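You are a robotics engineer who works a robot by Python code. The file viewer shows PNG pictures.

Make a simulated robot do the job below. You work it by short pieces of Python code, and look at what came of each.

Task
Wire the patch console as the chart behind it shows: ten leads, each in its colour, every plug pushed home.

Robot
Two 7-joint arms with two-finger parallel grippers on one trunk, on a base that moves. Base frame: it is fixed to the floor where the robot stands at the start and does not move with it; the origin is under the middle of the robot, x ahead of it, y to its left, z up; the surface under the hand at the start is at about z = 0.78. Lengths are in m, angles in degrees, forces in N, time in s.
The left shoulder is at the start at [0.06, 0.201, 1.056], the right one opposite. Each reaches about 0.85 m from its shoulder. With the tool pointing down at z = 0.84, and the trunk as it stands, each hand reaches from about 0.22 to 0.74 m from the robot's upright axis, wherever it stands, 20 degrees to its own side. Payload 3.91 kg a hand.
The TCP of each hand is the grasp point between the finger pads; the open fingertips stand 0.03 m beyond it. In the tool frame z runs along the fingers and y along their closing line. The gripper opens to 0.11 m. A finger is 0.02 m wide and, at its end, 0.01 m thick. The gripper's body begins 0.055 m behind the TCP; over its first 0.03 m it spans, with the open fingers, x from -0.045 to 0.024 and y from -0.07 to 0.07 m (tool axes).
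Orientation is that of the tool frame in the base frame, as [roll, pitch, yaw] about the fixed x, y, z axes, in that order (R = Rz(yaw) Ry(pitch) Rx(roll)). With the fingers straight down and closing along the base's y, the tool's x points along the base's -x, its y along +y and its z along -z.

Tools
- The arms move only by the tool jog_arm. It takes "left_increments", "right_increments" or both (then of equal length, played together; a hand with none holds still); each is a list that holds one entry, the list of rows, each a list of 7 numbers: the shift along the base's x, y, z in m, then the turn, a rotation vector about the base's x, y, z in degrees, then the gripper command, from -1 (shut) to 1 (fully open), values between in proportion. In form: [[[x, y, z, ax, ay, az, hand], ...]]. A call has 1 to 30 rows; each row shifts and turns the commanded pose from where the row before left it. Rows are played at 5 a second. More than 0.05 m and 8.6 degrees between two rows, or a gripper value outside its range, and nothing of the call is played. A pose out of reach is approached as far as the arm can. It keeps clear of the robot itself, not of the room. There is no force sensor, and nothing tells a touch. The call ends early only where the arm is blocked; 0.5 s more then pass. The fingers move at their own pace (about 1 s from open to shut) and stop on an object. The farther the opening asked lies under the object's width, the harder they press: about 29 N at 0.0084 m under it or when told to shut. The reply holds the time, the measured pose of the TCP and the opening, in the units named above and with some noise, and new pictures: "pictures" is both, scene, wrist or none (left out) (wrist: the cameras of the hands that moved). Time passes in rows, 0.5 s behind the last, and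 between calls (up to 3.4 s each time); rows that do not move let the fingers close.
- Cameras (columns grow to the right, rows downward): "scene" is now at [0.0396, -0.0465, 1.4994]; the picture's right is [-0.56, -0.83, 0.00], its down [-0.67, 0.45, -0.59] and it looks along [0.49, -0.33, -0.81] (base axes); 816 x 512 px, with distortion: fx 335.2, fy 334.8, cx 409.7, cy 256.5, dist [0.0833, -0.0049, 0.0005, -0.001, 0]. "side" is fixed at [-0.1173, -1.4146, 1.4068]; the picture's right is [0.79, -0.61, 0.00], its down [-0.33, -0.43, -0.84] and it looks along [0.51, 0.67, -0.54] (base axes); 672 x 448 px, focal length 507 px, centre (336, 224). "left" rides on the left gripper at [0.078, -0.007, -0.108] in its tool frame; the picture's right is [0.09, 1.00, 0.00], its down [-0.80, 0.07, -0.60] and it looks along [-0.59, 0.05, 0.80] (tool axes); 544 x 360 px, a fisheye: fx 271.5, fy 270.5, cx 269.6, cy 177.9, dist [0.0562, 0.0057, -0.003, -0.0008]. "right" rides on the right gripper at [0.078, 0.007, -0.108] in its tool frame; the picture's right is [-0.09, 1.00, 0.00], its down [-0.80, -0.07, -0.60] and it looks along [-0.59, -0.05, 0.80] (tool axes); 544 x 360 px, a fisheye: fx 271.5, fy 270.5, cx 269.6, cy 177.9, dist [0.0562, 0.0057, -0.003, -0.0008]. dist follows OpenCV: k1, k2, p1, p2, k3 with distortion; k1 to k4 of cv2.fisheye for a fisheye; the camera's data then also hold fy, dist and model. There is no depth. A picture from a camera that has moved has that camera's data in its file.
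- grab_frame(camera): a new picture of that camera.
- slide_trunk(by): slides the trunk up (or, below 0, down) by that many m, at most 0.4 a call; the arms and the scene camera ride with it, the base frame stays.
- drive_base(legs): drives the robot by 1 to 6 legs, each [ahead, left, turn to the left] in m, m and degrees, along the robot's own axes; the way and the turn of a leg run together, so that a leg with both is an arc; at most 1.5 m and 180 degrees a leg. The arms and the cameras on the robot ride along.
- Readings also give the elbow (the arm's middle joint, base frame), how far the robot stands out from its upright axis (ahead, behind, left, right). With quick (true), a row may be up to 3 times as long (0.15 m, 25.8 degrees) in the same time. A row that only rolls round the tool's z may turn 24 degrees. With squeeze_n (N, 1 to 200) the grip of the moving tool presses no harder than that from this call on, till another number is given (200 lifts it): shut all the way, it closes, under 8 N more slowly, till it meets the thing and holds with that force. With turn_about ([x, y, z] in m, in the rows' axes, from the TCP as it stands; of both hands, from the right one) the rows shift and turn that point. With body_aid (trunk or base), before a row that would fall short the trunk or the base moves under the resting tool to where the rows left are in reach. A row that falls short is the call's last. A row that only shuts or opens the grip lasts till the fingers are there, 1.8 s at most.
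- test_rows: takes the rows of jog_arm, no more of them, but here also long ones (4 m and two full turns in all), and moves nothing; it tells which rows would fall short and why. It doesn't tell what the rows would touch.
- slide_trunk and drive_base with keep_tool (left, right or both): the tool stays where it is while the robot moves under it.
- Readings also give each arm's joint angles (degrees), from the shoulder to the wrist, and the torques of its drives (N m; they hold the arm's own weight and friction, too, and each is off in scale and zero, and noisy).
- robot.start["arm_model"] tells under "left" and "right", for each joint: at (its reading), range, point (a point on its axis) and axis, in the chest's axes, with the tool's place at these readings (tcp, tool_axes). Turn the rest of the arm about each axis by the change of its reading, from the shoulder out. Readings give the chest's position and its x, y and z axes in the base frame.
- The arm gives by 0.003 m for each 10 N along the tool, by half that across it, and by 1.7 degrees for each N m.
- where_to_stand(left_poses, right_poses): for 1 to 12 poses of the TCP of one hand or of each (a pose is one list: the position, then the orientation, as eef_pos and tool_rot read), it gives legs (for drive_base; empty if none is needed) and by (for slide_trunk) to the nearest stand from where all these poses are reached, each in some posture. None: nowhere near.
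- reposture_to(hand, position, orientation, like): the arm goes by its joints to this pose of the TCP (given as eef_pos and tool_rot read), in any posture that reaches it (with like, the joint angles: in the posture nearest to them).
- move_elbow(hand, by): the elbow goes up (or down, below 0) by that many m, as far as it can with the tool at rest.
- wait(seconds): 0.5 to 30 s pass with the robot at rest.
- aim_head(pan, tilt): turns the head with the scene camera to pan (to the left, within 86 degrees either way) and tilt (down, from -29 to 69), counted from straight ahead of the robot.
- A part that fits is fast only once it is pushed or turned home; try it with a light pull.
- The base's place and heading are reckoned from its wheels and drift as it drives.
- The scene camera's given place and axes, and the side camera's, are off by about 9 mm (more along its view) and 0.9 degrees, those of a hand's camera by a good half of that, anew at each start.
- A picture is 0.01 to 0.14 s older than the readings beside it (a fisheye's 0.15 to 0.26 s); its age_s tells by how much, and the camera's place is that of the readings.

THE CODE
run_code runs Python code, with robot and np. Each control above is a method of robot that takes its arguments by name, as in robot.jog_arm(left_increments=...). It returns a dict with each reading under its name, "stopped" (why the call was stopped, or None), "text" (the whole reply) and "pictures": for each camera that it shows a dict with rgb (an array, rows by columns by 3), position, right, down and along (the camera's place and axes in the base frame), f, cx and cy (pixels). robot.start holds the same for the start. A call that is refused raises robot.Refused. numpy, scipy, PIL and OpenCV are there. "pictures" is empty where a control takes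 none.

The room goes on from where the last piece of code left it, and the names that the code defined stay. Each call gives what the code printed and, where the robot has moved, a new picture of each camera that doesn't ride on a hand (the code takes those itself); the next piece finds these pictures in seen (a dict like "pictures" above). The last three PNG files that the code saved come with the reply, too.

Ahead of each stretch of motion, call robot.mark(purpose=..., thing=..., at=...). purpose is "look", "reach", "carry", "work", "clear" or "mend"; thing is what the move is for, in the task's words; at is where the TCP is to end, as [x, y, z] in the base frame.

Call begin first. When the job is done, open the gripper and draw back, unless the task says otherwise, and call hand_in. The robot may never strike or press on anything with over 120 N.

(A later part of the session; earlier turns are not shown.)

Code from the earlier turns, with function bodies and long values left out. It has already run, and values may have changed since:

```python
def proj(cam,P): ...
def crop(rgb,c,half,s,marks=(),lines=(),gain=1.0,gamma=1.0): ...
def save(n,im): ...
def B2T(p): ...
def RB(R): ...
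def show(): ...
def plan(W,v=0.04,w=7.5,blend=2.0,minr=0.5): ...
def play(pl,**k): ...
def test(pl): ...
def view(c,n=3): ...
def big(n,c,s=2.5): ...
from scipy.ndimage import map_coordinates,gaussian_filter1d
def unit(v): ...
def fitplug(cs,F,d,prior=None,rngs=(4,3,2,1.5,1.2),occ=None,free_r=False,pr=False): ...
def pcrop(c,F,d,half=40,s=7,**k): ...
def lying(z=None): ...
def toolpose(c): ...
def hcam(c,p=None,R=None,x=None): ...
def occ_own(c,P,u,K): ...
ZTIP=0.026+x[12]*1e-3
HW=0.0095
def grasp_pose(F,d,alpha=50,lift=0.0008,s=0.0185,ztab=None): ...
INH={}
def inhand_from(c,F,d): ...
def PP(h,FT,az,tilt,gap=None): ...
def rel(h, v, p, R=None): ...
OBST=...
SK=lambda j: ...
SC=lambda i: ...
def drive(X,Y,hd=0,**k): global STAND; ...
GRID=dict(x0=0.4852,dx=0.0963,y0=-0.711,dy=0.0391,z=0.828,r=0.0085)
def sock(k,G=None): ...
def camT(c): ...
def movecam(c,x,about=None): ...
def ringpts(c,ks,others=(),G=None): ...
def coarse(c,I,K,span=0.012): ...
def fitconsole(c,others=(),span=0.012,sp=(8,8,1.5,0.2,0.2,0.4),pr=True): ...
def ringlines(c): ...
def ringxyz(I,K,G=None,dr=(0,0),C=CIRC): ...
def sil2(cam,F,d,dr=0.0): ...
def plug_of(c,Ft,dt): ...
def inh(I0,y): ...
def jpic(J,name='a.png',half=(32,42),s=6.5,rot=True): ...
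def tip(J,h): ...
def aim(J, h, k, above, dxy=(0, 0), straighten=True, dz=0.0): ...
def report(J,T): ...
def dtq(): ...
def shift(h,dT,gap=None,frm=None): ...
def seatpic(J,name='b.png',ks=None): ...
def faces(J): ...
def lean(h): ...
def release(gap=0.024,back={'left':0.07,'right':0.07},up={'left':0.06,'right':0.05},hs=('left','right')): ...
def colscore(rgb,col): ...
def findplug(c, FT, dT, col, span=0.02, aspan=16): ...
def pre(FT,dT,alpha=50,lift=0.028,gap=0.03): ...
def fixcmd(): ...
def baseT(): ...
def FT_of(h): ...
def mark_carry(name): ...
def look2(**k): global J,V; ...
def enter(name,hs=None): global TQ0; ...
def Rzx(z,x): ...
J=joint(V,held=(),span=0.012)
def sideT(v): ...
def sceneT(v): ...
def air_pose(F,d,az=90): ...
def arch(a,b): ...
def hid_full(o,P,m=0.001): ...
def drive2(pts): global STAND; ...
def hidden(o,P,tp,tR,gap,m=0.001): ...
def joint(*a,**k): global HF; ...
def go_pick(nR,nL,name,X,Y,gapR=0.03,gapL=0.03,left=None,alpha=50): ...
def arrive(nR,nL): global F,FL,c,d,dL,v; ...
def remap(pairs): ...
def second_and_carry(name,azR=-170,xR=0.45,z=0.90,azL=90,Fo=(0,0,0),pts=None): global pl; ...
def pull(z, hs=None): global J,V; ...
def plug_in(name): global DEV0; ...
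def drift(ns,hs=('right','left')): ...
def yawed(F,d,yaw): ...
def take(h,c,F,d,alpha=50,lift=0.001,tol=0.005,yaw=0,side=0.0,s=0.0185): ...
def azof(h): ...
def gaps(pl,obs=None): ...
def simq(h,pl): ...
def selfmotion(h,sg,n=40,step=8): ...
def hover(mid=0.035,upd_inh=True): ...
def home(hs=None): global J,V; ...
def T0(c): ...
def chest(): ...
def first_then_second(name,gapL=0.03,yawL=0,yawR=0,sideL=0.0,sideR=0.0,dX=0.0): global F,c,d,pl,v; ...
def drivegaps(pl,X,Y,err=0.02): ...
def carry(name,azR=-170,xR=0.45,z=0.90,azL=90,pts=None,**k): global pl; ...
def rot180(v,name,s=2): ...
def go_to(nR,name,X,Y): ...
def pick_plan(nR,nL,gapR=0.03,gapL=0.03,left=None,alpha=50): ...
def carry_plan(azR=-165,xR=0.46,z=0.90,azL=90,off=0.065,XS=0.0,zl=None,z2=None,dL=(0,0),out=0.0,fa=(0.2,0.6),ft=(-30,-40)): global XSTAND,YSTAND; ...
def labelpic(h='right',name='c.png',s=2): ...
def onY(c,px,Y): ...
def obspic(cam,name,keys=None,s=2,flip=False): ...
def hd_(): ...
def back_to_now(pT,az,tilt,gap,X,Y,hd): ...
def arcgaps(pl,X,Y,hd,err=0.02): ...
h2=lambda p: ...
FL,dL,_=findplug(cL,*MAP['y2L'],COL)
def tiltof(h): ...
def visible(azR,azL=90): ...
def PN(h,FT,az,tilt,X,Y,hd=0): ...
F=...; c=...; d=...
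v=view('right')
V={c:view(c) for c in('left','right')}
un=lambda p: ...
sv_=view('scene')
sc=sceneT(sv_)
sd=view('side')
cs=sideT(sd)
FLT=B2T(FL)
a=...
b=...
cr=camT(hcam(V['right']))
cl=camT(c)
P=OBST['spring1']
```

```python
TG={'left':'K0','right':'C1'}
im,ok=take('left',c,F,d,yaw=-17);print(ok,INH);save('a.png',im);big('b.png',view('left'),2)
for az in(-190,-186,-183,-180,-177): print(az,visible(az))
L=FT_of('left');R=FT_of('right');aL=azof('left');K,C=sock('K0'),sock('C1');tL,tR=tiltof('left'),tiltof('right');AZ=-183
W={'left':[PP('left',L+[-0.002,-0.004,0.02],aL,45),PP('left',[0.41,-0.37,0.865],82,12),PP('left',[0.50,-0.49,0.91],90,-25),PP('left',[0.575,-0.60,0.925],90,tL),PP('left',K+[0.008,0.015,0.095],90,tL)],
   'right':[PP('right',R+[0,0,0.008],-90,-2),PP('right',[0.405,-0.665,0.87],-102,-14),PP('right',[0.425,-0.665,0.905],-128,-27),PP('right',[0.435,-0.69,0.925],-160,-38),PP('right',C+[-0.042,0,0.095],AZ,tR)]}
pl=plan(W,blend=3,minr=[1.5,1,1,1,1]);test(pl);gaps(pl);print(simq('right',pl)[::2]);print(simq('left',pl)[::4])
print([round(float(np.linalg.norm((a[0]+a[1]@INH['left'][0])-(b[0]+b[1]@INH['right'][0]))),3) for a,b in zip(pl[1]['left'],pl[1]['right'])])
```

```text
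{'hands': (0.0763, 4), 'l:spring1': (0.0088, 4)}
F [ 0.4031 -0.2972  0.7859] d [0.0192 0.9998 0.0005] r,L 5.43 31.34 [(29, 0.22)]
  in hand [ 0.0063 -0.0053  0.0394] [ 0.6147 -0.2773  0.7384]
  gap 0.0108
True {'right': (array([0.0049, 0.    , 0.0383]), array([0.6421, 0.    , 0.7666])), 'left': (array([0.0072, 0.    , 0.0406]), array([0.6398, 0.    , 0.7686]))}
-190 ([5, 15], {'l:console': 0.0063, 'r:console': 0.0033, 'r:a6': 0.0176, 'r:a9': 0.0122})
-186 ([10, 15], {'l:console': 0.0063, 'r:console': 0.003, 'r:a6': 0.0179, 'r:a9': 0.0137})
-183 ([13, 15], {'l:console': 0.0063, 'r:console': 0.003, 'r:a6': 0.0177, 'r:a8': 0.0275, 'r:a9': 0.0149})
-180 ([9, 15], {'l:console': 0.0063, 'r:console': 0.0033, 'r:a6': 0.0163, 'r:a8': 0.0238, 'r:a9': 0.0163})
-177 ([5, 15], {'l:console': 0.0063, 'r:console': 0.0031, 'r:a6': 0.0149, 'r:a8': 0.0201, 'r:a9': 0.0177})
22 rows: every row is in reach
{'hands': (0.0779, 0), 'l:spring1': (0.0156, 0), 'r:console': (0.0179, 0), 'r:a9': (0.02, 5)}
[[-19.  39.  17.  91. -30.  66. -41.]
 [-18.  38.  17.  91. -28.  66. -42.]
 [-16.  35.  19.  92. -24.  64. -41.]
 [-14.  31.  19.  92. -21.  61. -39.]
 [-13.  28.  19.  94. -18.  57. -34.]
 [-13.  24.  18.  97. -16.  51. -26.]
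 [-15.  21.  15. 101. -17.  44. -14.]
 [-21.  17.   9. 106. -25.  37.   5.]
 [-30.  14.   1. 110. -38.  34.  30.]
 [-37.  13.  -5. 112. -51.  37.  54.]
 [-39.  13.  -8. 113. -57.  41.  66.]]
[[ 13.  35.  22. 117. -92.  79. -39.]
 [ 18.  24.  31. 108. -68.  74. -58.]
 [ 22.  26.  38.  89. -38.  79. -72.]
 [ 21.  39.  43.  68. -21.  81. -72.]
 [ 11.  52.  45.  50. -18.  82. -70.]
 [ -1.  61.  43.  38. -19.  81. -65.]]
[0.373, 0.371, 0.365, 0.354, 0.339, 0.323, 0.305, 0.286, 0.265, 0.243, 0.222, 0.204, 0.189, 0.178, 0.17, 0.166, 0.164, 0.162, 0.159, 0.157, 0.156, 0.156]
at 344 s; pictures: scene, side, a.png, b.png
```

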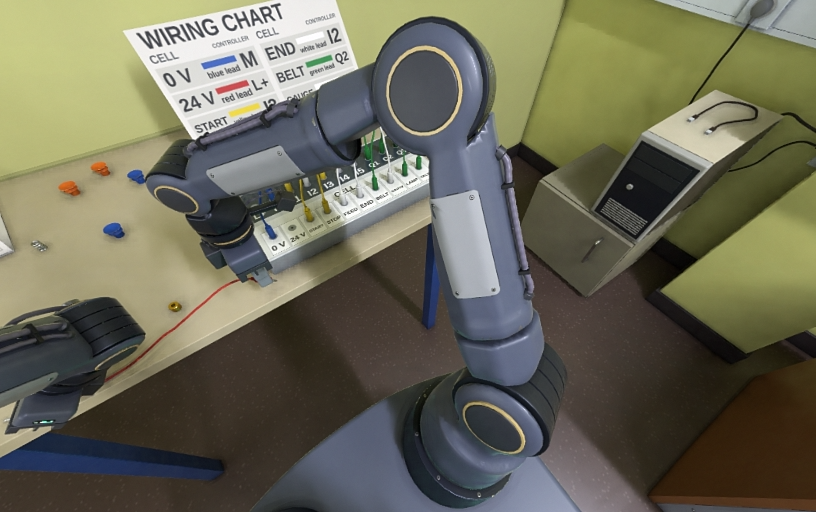

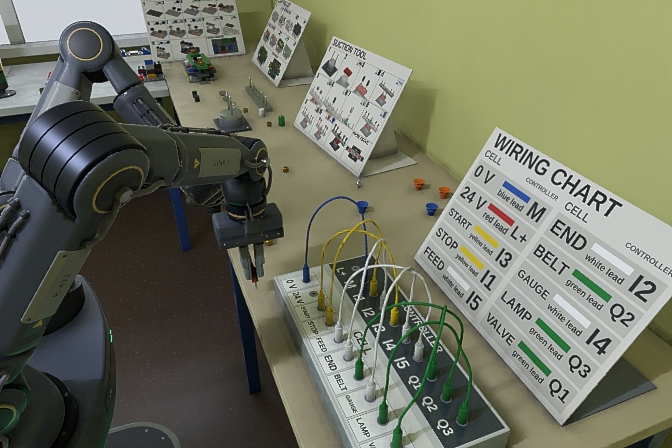

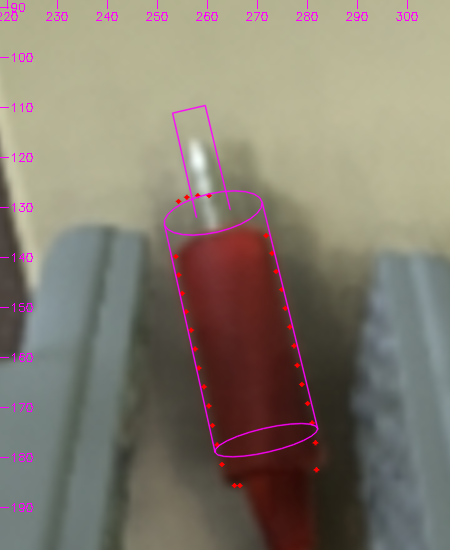

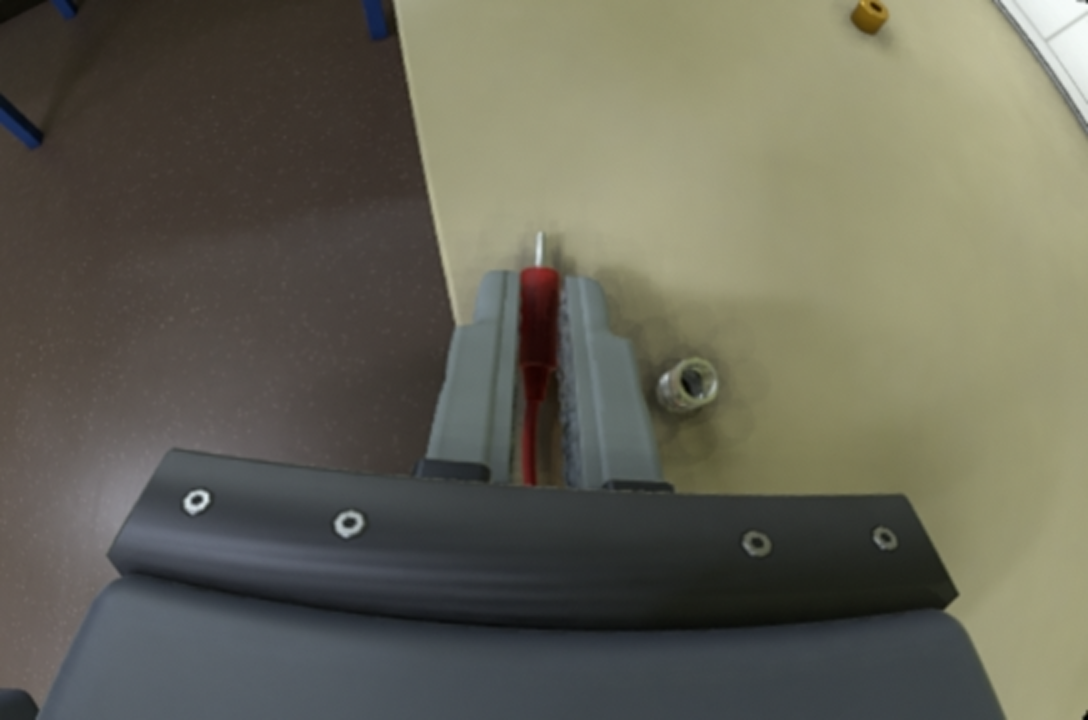

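```python
ims=[]
for h,F0 in(('left',np.array([0.004,0,0.0372])),('right',INH['right'][0])):
    v=view(h);c2=hcam(v);p_,R_=c2['tp'],c2['tR'];dt=INH[h][1]
    F2,d2,info=fitplug([c2],p_+R_@F0,R_@dt,lying(),occ=occ_own,free_r=True,pr=True) if h=='left' else (p_+R_@F0,R_@dt,0)
    Ft,_=inhand_from(c2,F2,d2);print(h,Ft,'beyond corner',(Ft-[HW,0,ZTIP])@dt);ims.append(pcrop(c2,p_+R_@F0,R_@dt,(45,55),6))
save('a.png',np.hstack(ims));print((np.array([0.0051,0,0.0387])-[HW,0,ZTIP])@dt)
```

```text
F [ 0.4054 -0.3023  0.7859] d [0.198  0.9802 0.    ] r,L 5.89 27.80 [(6, 0.1)]
left [ 0.004  -0.0011  0.037 ] beyond corner 0.0036949611305531443
right [ 0.0049 -0.      0.0383] beyond corner 0.005258510351803806
0.005713147065704895
at 344 s; pictures: a.png
```

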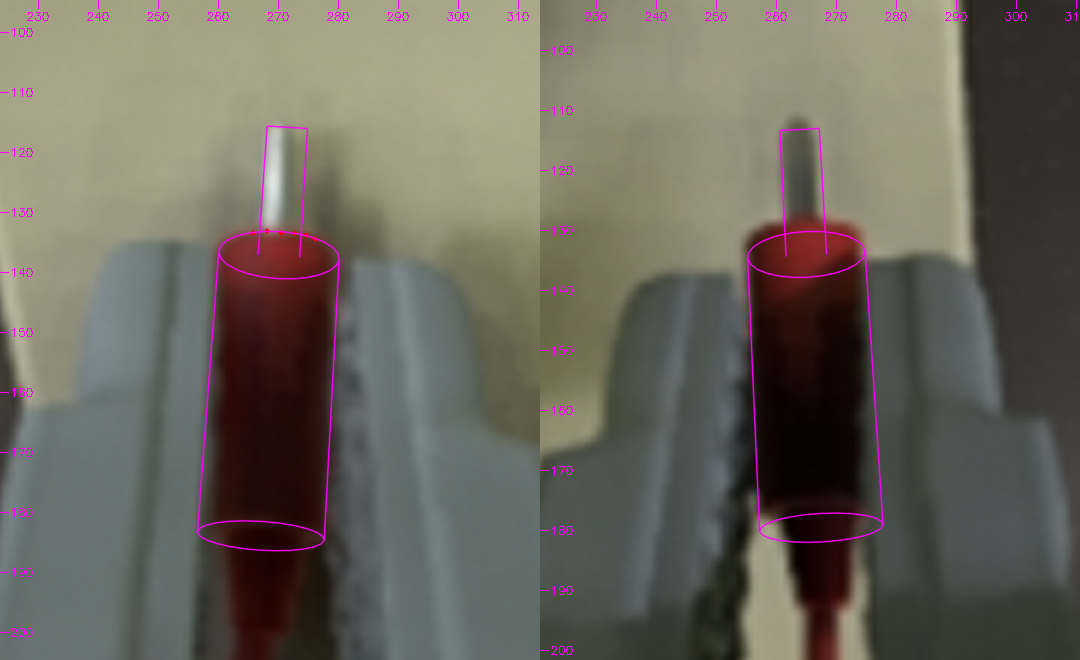

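```python
INH['left']=(np.array([0.004,0,0.0371]),INH['left'][1]);INH['right']=(np.array([0.0055,0,0.0391]),INH['right'][1])
L=FT_of('left');R=FT_of('right')
W={'left':[PP('left',L+[-0.002,-0.004,0.02],aL,45),PP('left',[0.41,-0.37,0.865],82,12),PP('left',[0.50,-0.49,0.91],90,-25),PP('left',[0.575,-0.60,0.925],90,tL),PP('left',K+[0.008,0.015,0.095],90,tL)],
   'right':[PP('right',R+[0,0,0.008],-90,-2),PP('right',[0.403,-0.665,0.87],-102,-14),PP('right',[0.422,-0.665,0.905],-128,-27),PP('right',[0.435,-0.69,0.925],-160,-38),PP('right',C+[-0.042,0,0.095],AZ,tR)]}
pl=plan(W,blend=3,minr=[1.5,1,1,1,1]);t=test(pl);g=gaps(pl)
if 'every row' in t['text'] and min(a for a,b in g.values())>0.01:
    mark_carry('red lead 24V-L+');play(pl);show();look2(span=0.005);jpic(J);labelpic('left','b.png');labelpic('right','c.png')
```

```text
22 rows: every row is in reach
{'hands': (0.0779, 0), 'l:spring1': (0.0156, 0), 'r:console': (0.0179, 0), 'r:a9': (0.021, 4)}
left T [ 0.5903 -0.6784  0.9548] dev mm [ 1.2 -2.4  2.5] deg [-0.23 -0.    0.2 ] gap 0.0107 q [-1.7, 61.2, 43.3, 38.7, -19.2, 79.3, -64.3]
right T [ 0.4236 -0.751   0.9548] dev mm [ 1.3 -1.5  0.1] deg [ 0.07 -0.15  0.06] gap 0.0106 q [-39.2, 13.1, -7.9, 112.7, -57.7, 41.8, 68.0]
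t 349.6 base T [-0.0483 -0.6524] -0.3 chest z 0.9139
shared [ 0.56  0.06 -0.2  -0.32  0.    0.   -0.18  0.  ] | rings {'l': '40/40 0.10', 'r': '35/35 0.15'} plugs {'l>l': '21/26 0.27', 'l>r': '44/47 0.29', 'r>l': '43/43 0.30', 'r>r': '25/25 0.40'}
  left pose [-0.42 -0.52 -0.4  -0.04  0.11  0.11] plug [ 0.36 -0.49  0.02  0.37 -0.04 -0.08] sd [0.23 0.44 0.12 0.62 0.34]
  right pose [ 0.42  0.53 -0.02  0.04 -0.07 -0.09] plug [ 0.53 -0.2  -0.27  0.72  0.12 -0.03] sd [0.26 0.5  0.15 0.57 0.36]
left K0 tip-socket mm [ 8.27 11.77 82.01] lean deg [-0.1  0.1]
right C1 tip-socket mm [-41.25  -1.31  80.97] lean deg [-0.5  0.2]
at 350 s; pictures: scene, side, a.png, b.png, c.png
```

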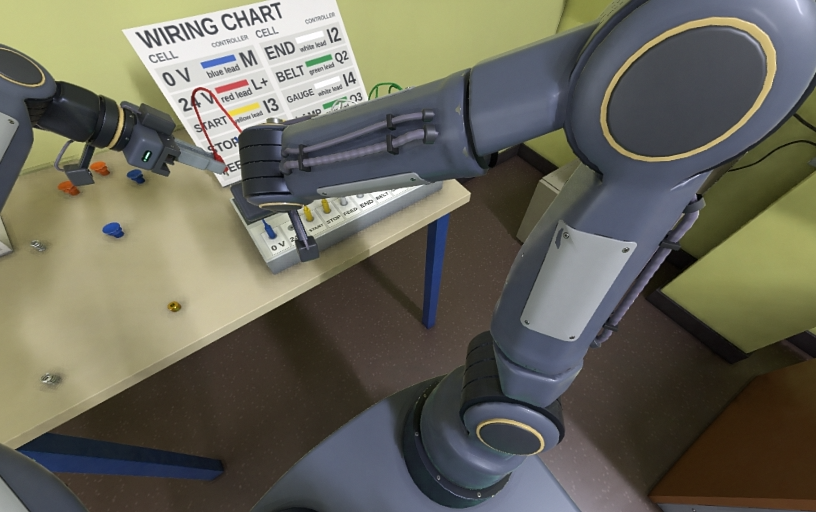

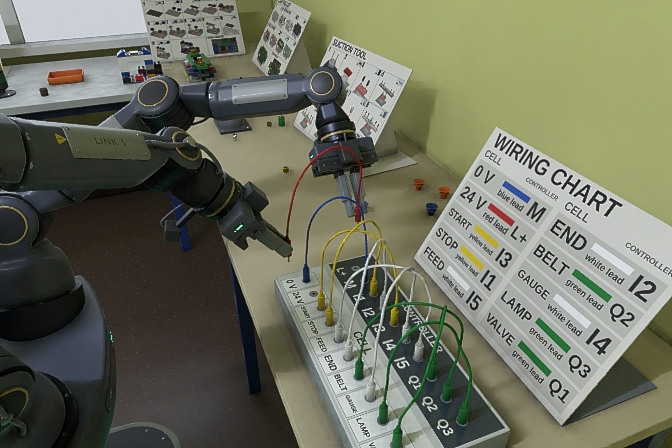

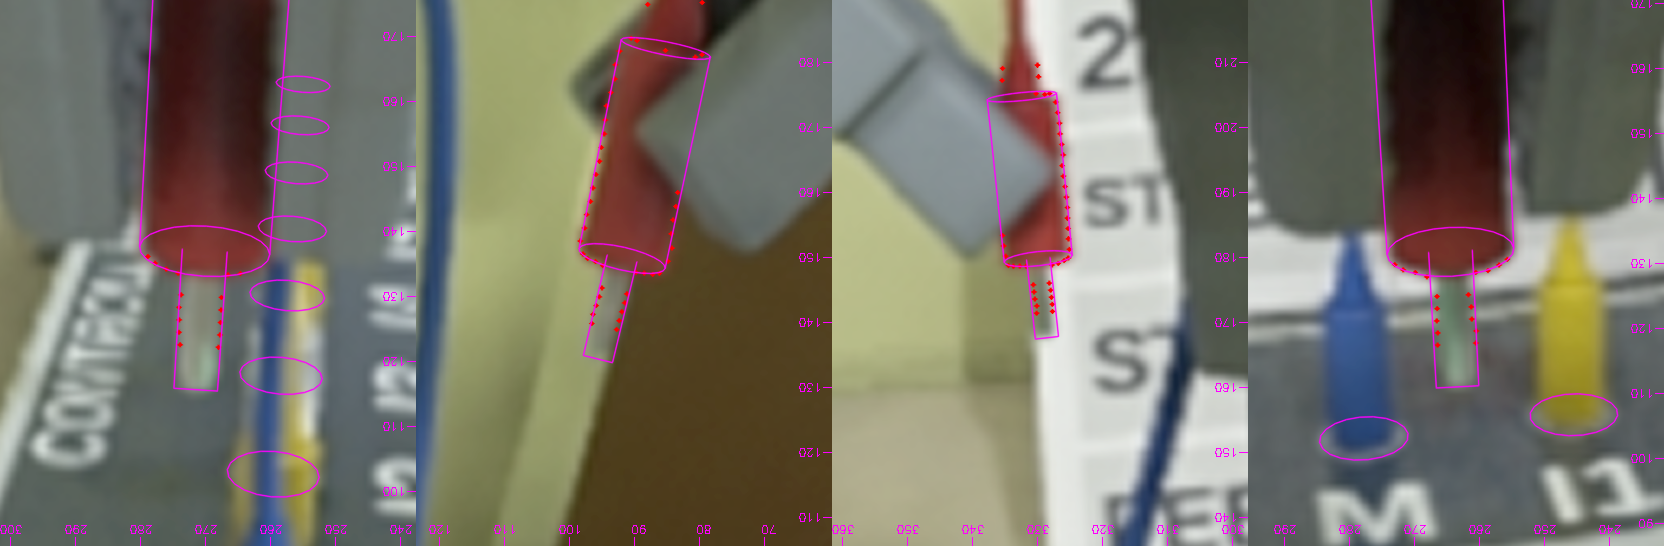

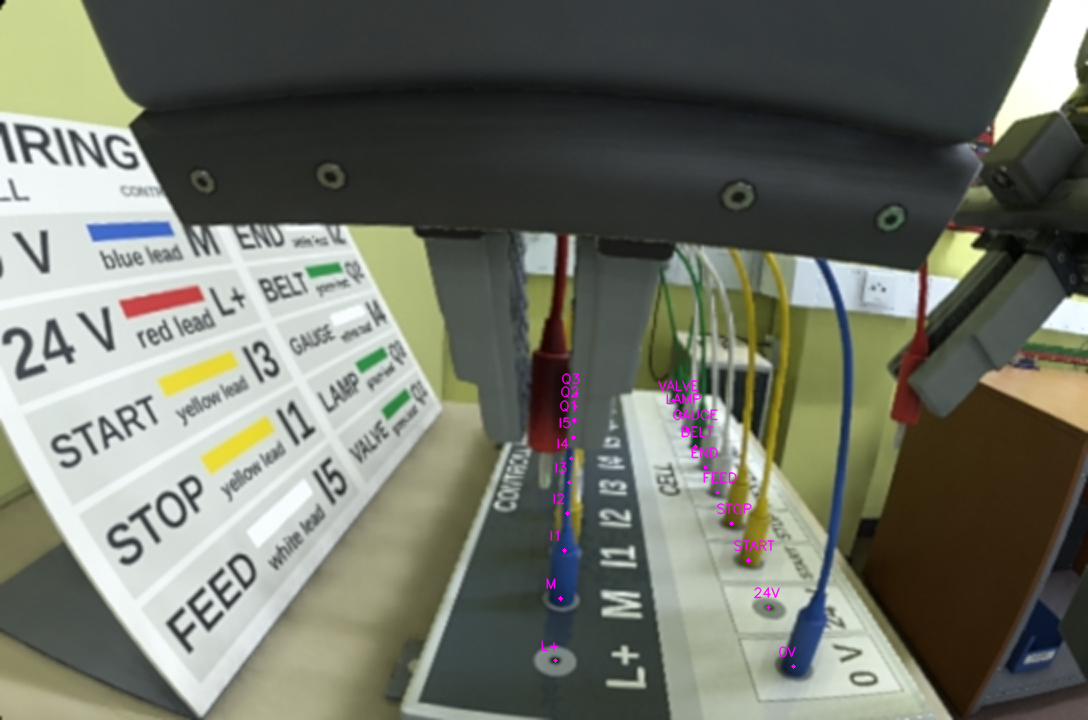

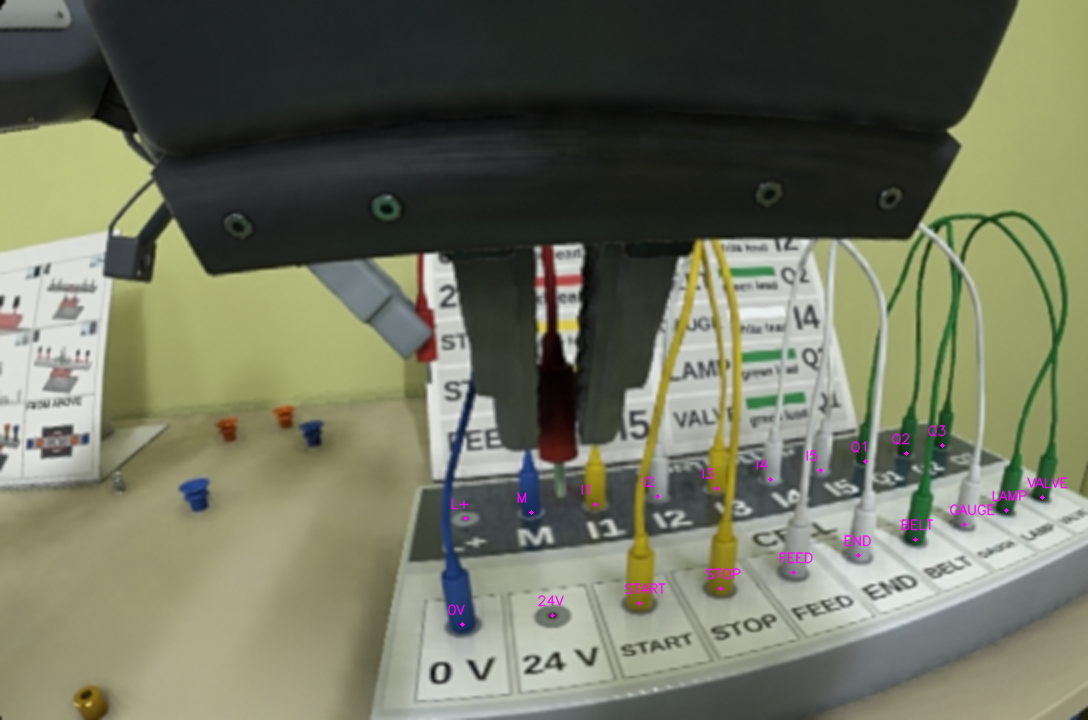

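```python
hover();labelpic('left','b.png');labelpic('right','c.png')
```

```text
{'hands': (0.0475, 7), 'r:a6': (0.0238, 7), 'r:a9': (0.0185, 7), 'l:a9': (0.0345, 3), 'l:console': (0.0177, 7), 'r:a8': (0.0301, 7), 'r:console': (0.0209, 7)}
left T [ 0.5804 -0.6905  0.8738] dev mm [-1.1 -2.5  0.6] deg [-0.15  0.12  0.2 ] gap 0.0107 q [3.6, 64.1, 44.2, 51.2, -21.7, 67.0, -65.1]
right T [ 0.4644 -0.7476  0.8764] dev mm [ 0.8  0.1 -0.1] deg [-0.07 -0.02 -0.09] gap 0.0106 q [-37.1, 26.3, -14.2, 112.8, -72.0, 28.6, 82.9]
t 351.6 base T [-0.0475 -0.6504] -0.5 chest z 0.9141
shared [ 0.08  1.17  0.38  0.78  0.   -0.   -0.14 -0.  ] | rings {'l': '35/35 0.14', 'r': '23/23 0.22'} plugs {'l>l': '15/17 0.36', 'l>r': '39/45 0.31', 'r>l': '24/28 0.24', 'r>r': '24/24 0.36'}
  left pose [0.02 0.4  0.43 0.   0.09 0.03] plug [-0.49  0.56  0.03  0.47 -0.02  0.05] sd [0.23 0.45 0.23 0.6  0.43]
  right pose [-0.02 -0.39  0.59 -0.03 -0.06 -0.03] plug [-0.06  0.27  0.08 -0.28  0.03 -0.07] sd [0.26 0.54 0.14 0.47 0.33]
left K0 tip-socket mm [-0.12  2.91  3.94] lean deg [-0.1  0.6]
right C1 tip-socket mm [0.52 1.63 4.24] lean deg [ 0.2 -0.1]
at 352 s; pictures: scene, side, a.png, b.png, c.png
```

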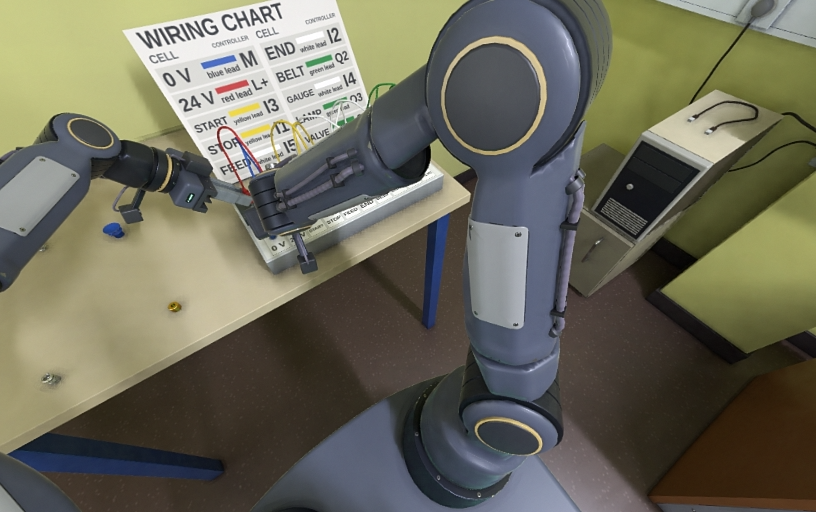

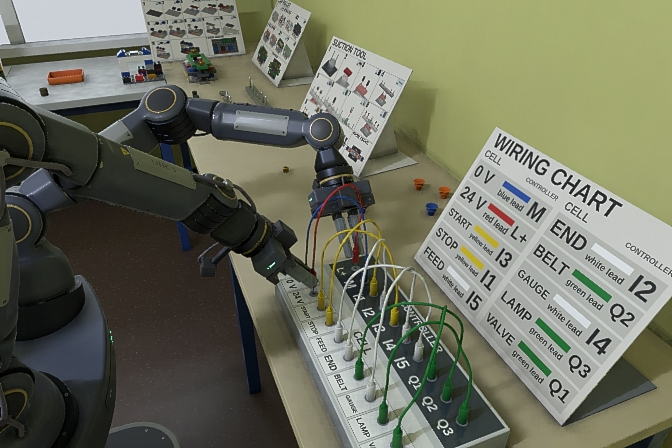

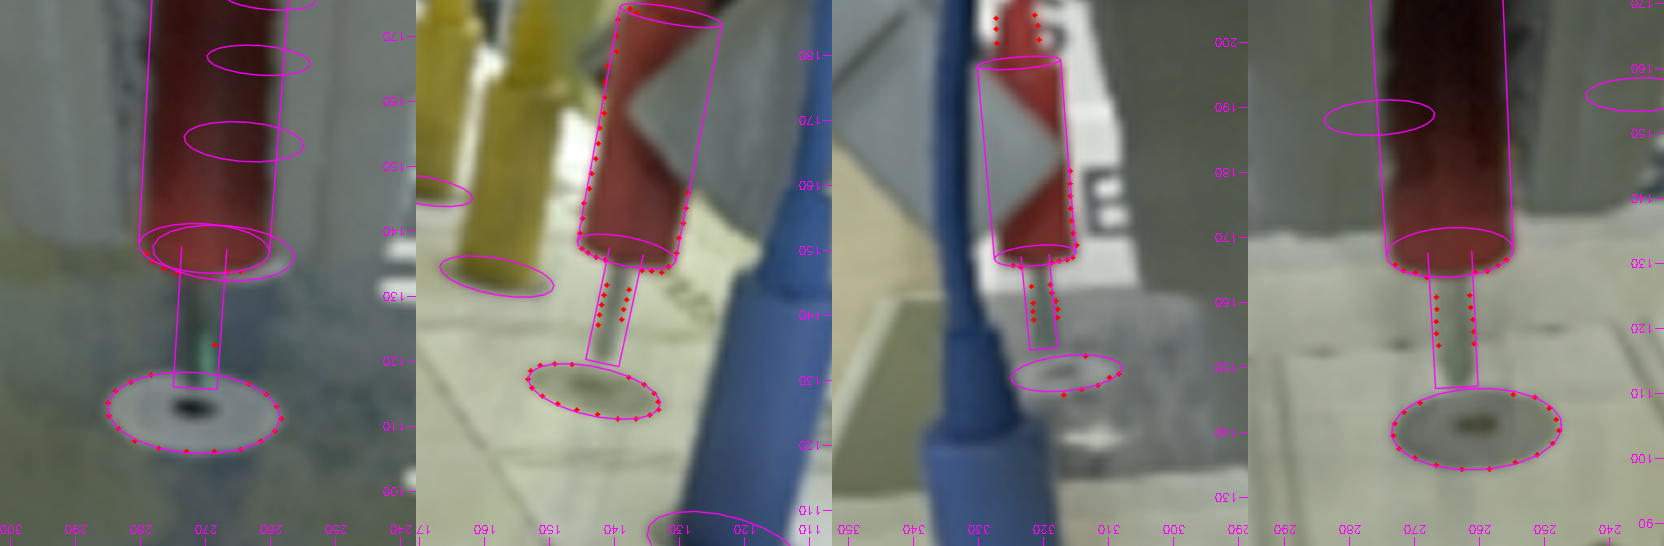

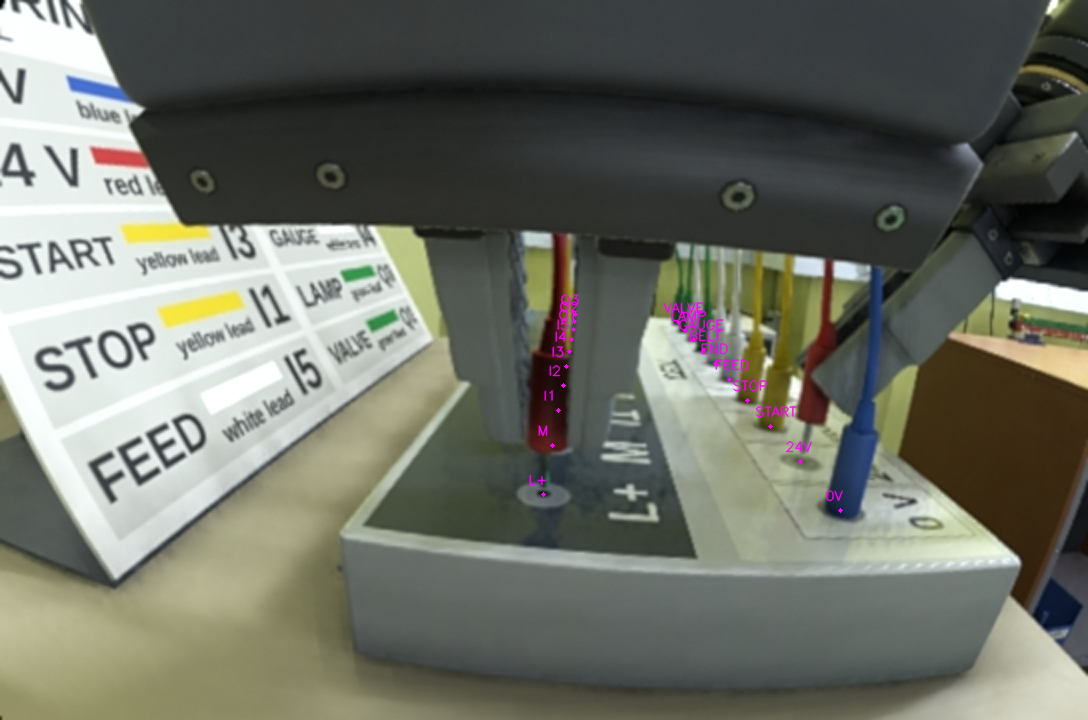

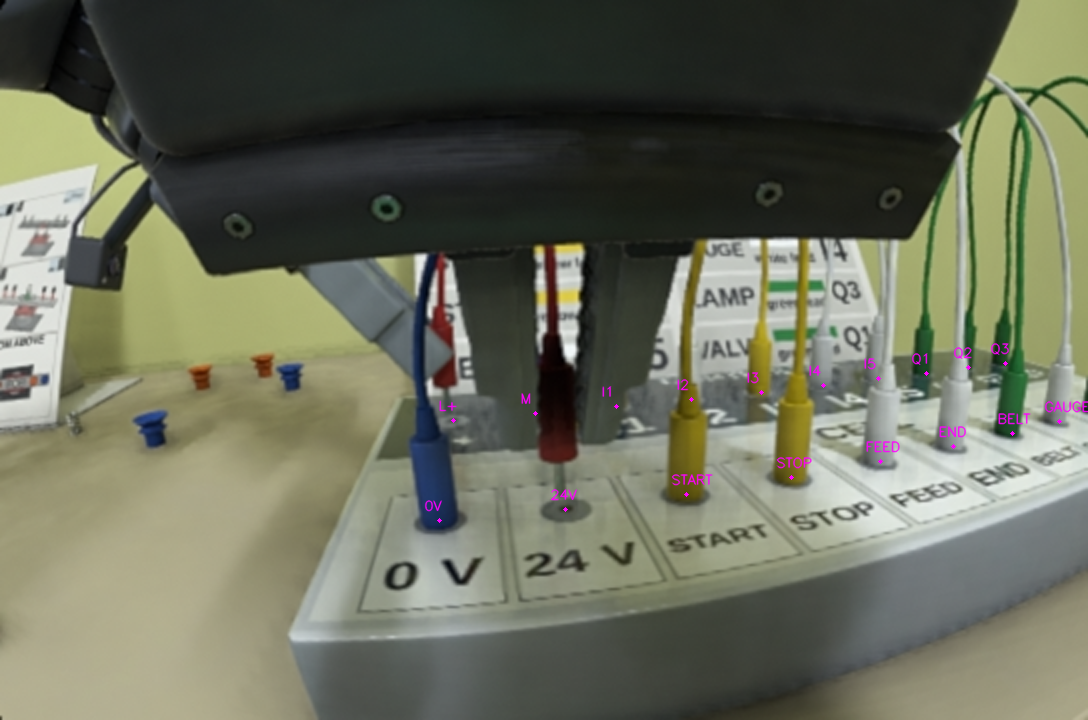

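```python
look2(span=0.002)
if all(np.linalg.norm((tip(J,h)-sock(TG[h]))[:2])<0.0035 for h in TG): plug_in('red lead 24V-L+')
```

```text
shared [ 0.03 -0.02  0.03  0.77  0.    0.   -0.14 -0.02] | rings {'l': '35/35 0.13', 'r': '22/22 0.21'} plugs {'l>l': '16/18 0.40', 'l>r': '38/44 0.31', 'r>l': '24/28 0.23', 'r>r': '24/24 0.35'}
  left pose [-0.02  0.36  0.43  0.01  0.07  0.02] plug [-0.48  0.59  0.03  0.46 -0.02  0.04] sd [0.23 0.45 0.23 0.59 0.44]
  right pose [ 0.02 -0.36  0.57 -0.03 -0.05 -0.05] plug [-0.08  0.32  0.08 -0.27  0.03 -0.08] sd [0.27 0.55 0.14 0.51 0.33]
left K0 tip-socket mm [-0.13  2.9   3.92] lean deg [-0.1  0.6]
right C1 tip-socket mm [0.54 1.62 4.22] lean deg [ 0.1 -0.1]
left dtq [ 0.47  2.81 -0.45  2.18 -0.02  0.24 -0.05]
right dtq [ 0.35  1.82 -0.79  2.22  0.35  0.11 -0.01]
left K0 tip-socket mm [-0.13  1.14 -2.75] lean deg [0.1 0.8]
right C1 tip-socket mm [-0.02  0.11 -4.15] lean deg [ 0.4 -0.1]
entered True
left dtq [ 2.25 10.17 -4.46  3.97 -1.28  0.43 -0.07]
right dtq [ 1.62  7.96 -1.16  7.09  1.33 -0.25 -0.04]
left K0 face-socket mm [-0.21  0.56  0.72]
right C1 face-socket mm [-0.51 -0.61  0.91]
left dtq [-0.98  0.41  0.15  0.92  0.1  -0.35  0.05]
right dtq [ 0.63 -2.31 -0.72 -0.77 -0.13  0.5  -0.07]
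left K0 face-socket mm [-0.12  0.28  0.84]
right C1 face-socket mm [-0.6  -0.73  0.71]
at 356 s; pictures: scene, side, a.png, c.png, b.png
```

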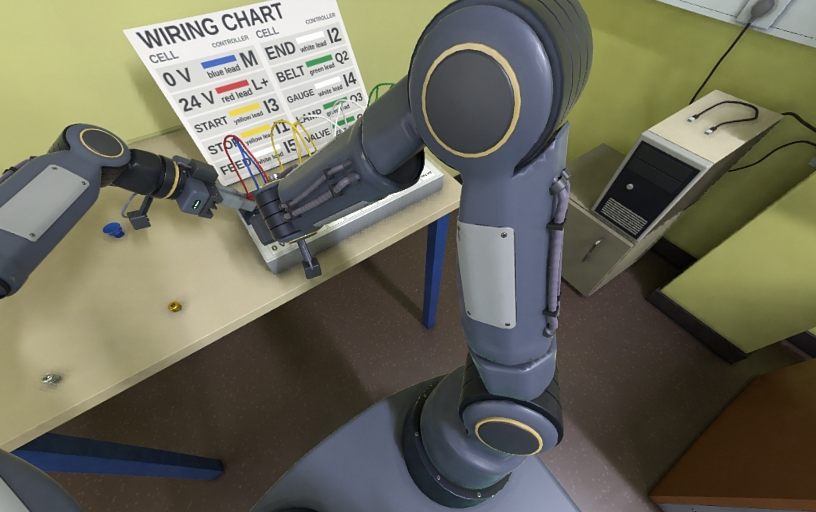

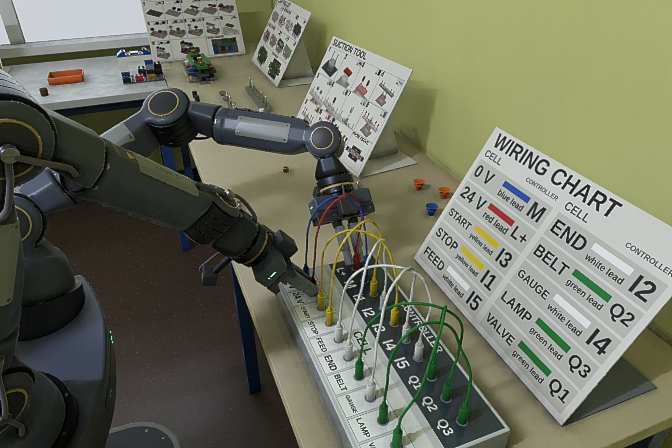

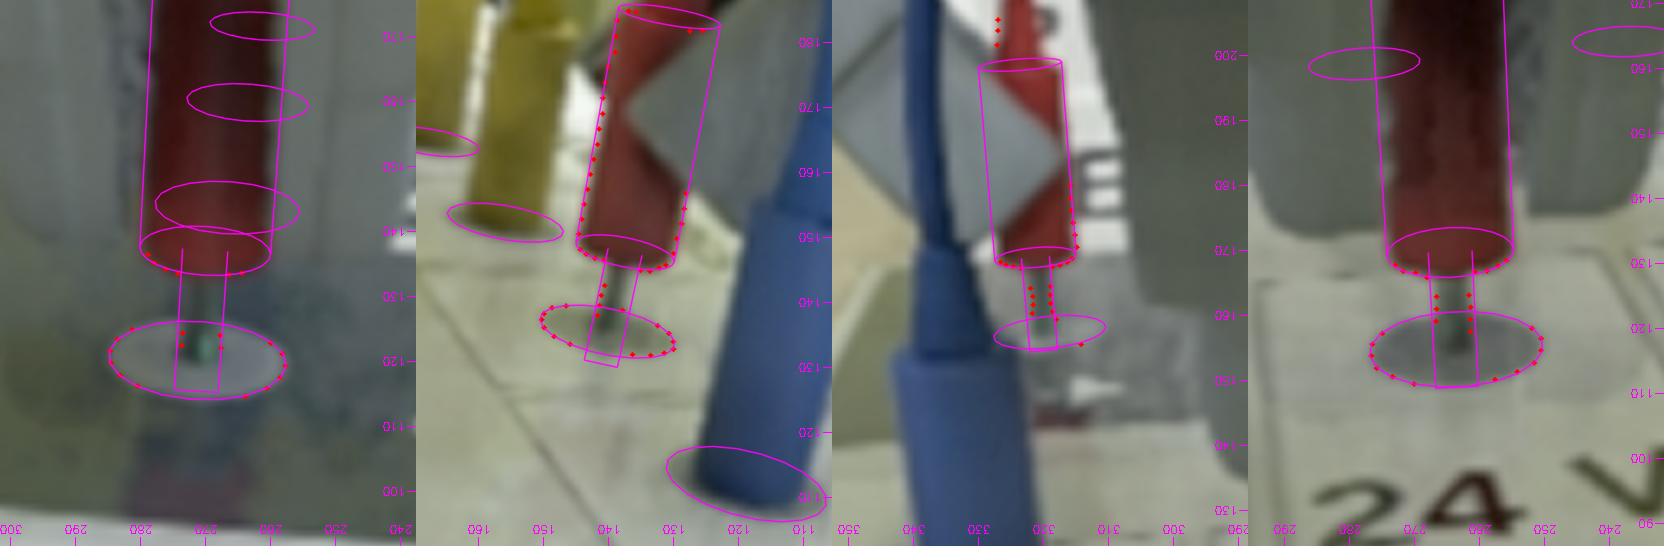

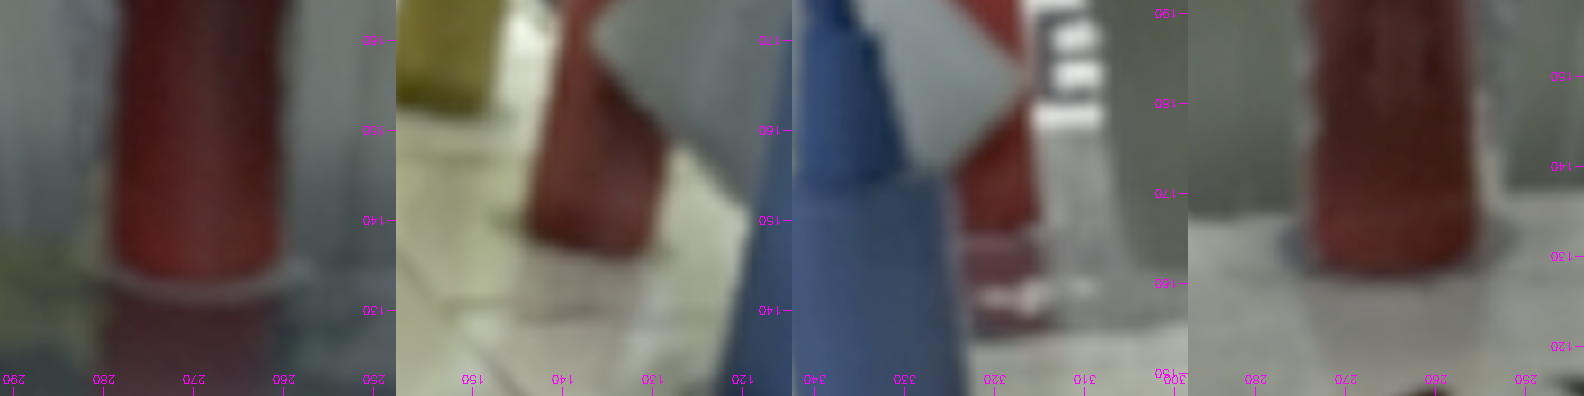

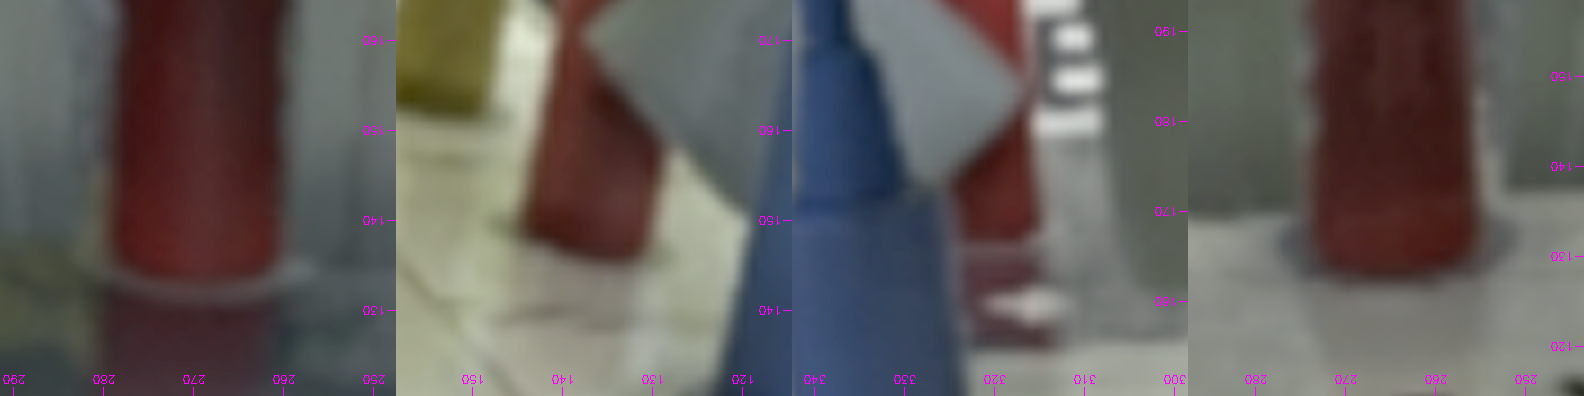

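```python
print(GRID)
V={c:view(c,8) for c in('left','right')};J=joint(V,span=0,pr=True);faces(J)
ims=[]
for h in TG:
    cc=J['C'][h];Fh,dh=plug_of(cc,*INH[h]);a=np.linspace(0,2*np.pi,60)
    ring=lambda ctr,r:proj(cc,ctr+np.c_[r*np.cos(a),r*np.sin(a),0*a])
    u=proj(cc,Fh)[0]
    ims.append(crop(V[h]['rgb'],u,(22,16),16,gamma=0.7)[::-1,::-1])
    # profile from the plug's face toward the camera
    tow=unit((cc['position']-Fh)*[1,1,0]);s=np.arange(0.002,0.013,0.00025);side=np.cross([0,0,1],tow)
    prof=np.mean([[map_coordinates(V[h]['rgb'][...,k].astype(float),proj(cc,Fh+s[:,None]*(tow*np.cos(t)+side*np.sin(t))).T[::-1],order=1) for k in range(3)] for t in(-0.3,-0.15,0,0.15,0.3)],0)
    print(h);print(np.round(np.c_[s*1000,prof.T][::2]).astype(int).T)
save('a.png',np.hstack(ims))
```

```text
{'x0': 0.4852, 'dx': 0.0959, 'y0': -0.7117, 'dy': 0.03897, 'z': 0.8262, 'r': 0.0081}
shared [-0.09 -0.17  0.    0.08  0.    0.   -0.11  0.  ] | rings {'l': '4/4 0.12', 'r': '0/0 0.00'} plugs {'l>l': '14/15 0.39', 'l>r': '28/30 0.28', 'r>l': '13/13 0.15', 'r>r': '8/10 0.37'}
  left pose [-0.11 -0.05  0.31 -0.03  0.07  0.02] plug [ 0.16  0.09 -0.07  0.55  0.02  0.08] sd [0.29 0.62 0.25 0.88 0.46]
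  right pose [ 0.11  0.04 -0.2   0.02 -0.05 -0.02] plug [ 0.3  -0.27  0.22 -0.27 -0.04 -0.12] sd [0.36 0.62 0.27 0.57 0.46]
left K0 face-socket mm [-0.24  0.03  0.76]
right C1 face-socket mm [-0.63 -0.82  0.78]
left
[[ 2  3  3  4  4  5  5  6  6  7  7  8  8  9  9 10 10 11 11 12 12 13]
 [57 56 55 54 52 50 49 48 48 48 49 48 46 44 41 37 34 32 32 31 31 31]
 [20 20 19 19 19 19 19 21 24 28 31 33 32 30 27 24 20 17 16 15 15 16]
 [20 19 19 18 18 18 19 21 25 28 31 33 33 31 29 25 22 19 18 18 18 18]]
right
[[ 2  3  3  4  4  5  5  6  6  7  7  8  8  9  9 10 10 11 11 12 12 13]
 [48 47 46 45 43 41 40 39 43 48 53 60 68 76 80 85 88 89 89 89 89 89]
 [16 16 16 16 17 18 20 22 29 36 44 54 63 72 78 83 86 87 88 88 88 88]
 [13 13 13 14 14 15 17 20 26 34 42 51 60 68 73 78 81 82 83 83 82 82]]
at 356 s; pictures: a.png
```

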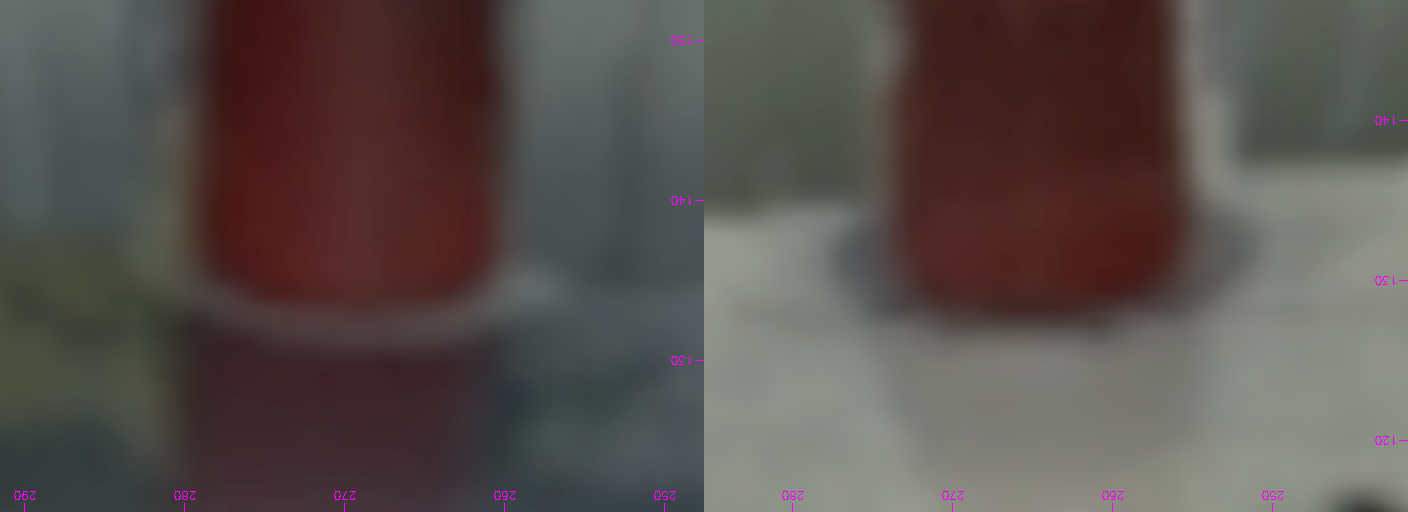

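```python
p0=toolpose(V['left'])[0];im0=crop(V['left']['rgb'],proj(J['C']['left'],plug_of(J['C']['left'],*INH['left'])[0])[0],(22,16),16,gamma=0.7)[::-1,::-1]
play(plan({'left':[shift('left',[0,0,0.0016])]},v=0.002,blend=1));dtq()
V={c:view(c,8) for c in('left','right')};print('moved mm',np.round((toolpose(V['left'])[0]-p0)*1000,2));J=joint(V,span=0,pr=False);faces(J)
save('a.png',np.hstack([im0,crop(V['left']['rgb'],proj(J['C']['left'],plug_of(J['C']['left'],*INH['left'])[0])[0],(22,16),16,gamma=0.7)[::-1,::-1]]))
```

```text
left dtq [-1.91 -0.81  1.15  0.26  0.47 -0.29  0.04]
right dtq [ 0.33 -3.28 -0.96 -1.38 -0.38  0.48 -0.03]
moved mm [-0.41 -0.2   0.54]
left K0 face-socket mm [0.1  0.66 1.17]
right C1 face-socket mm [-0.18 -0.18  0.73]
at 356 s; pictures: scene, side, a.png
```

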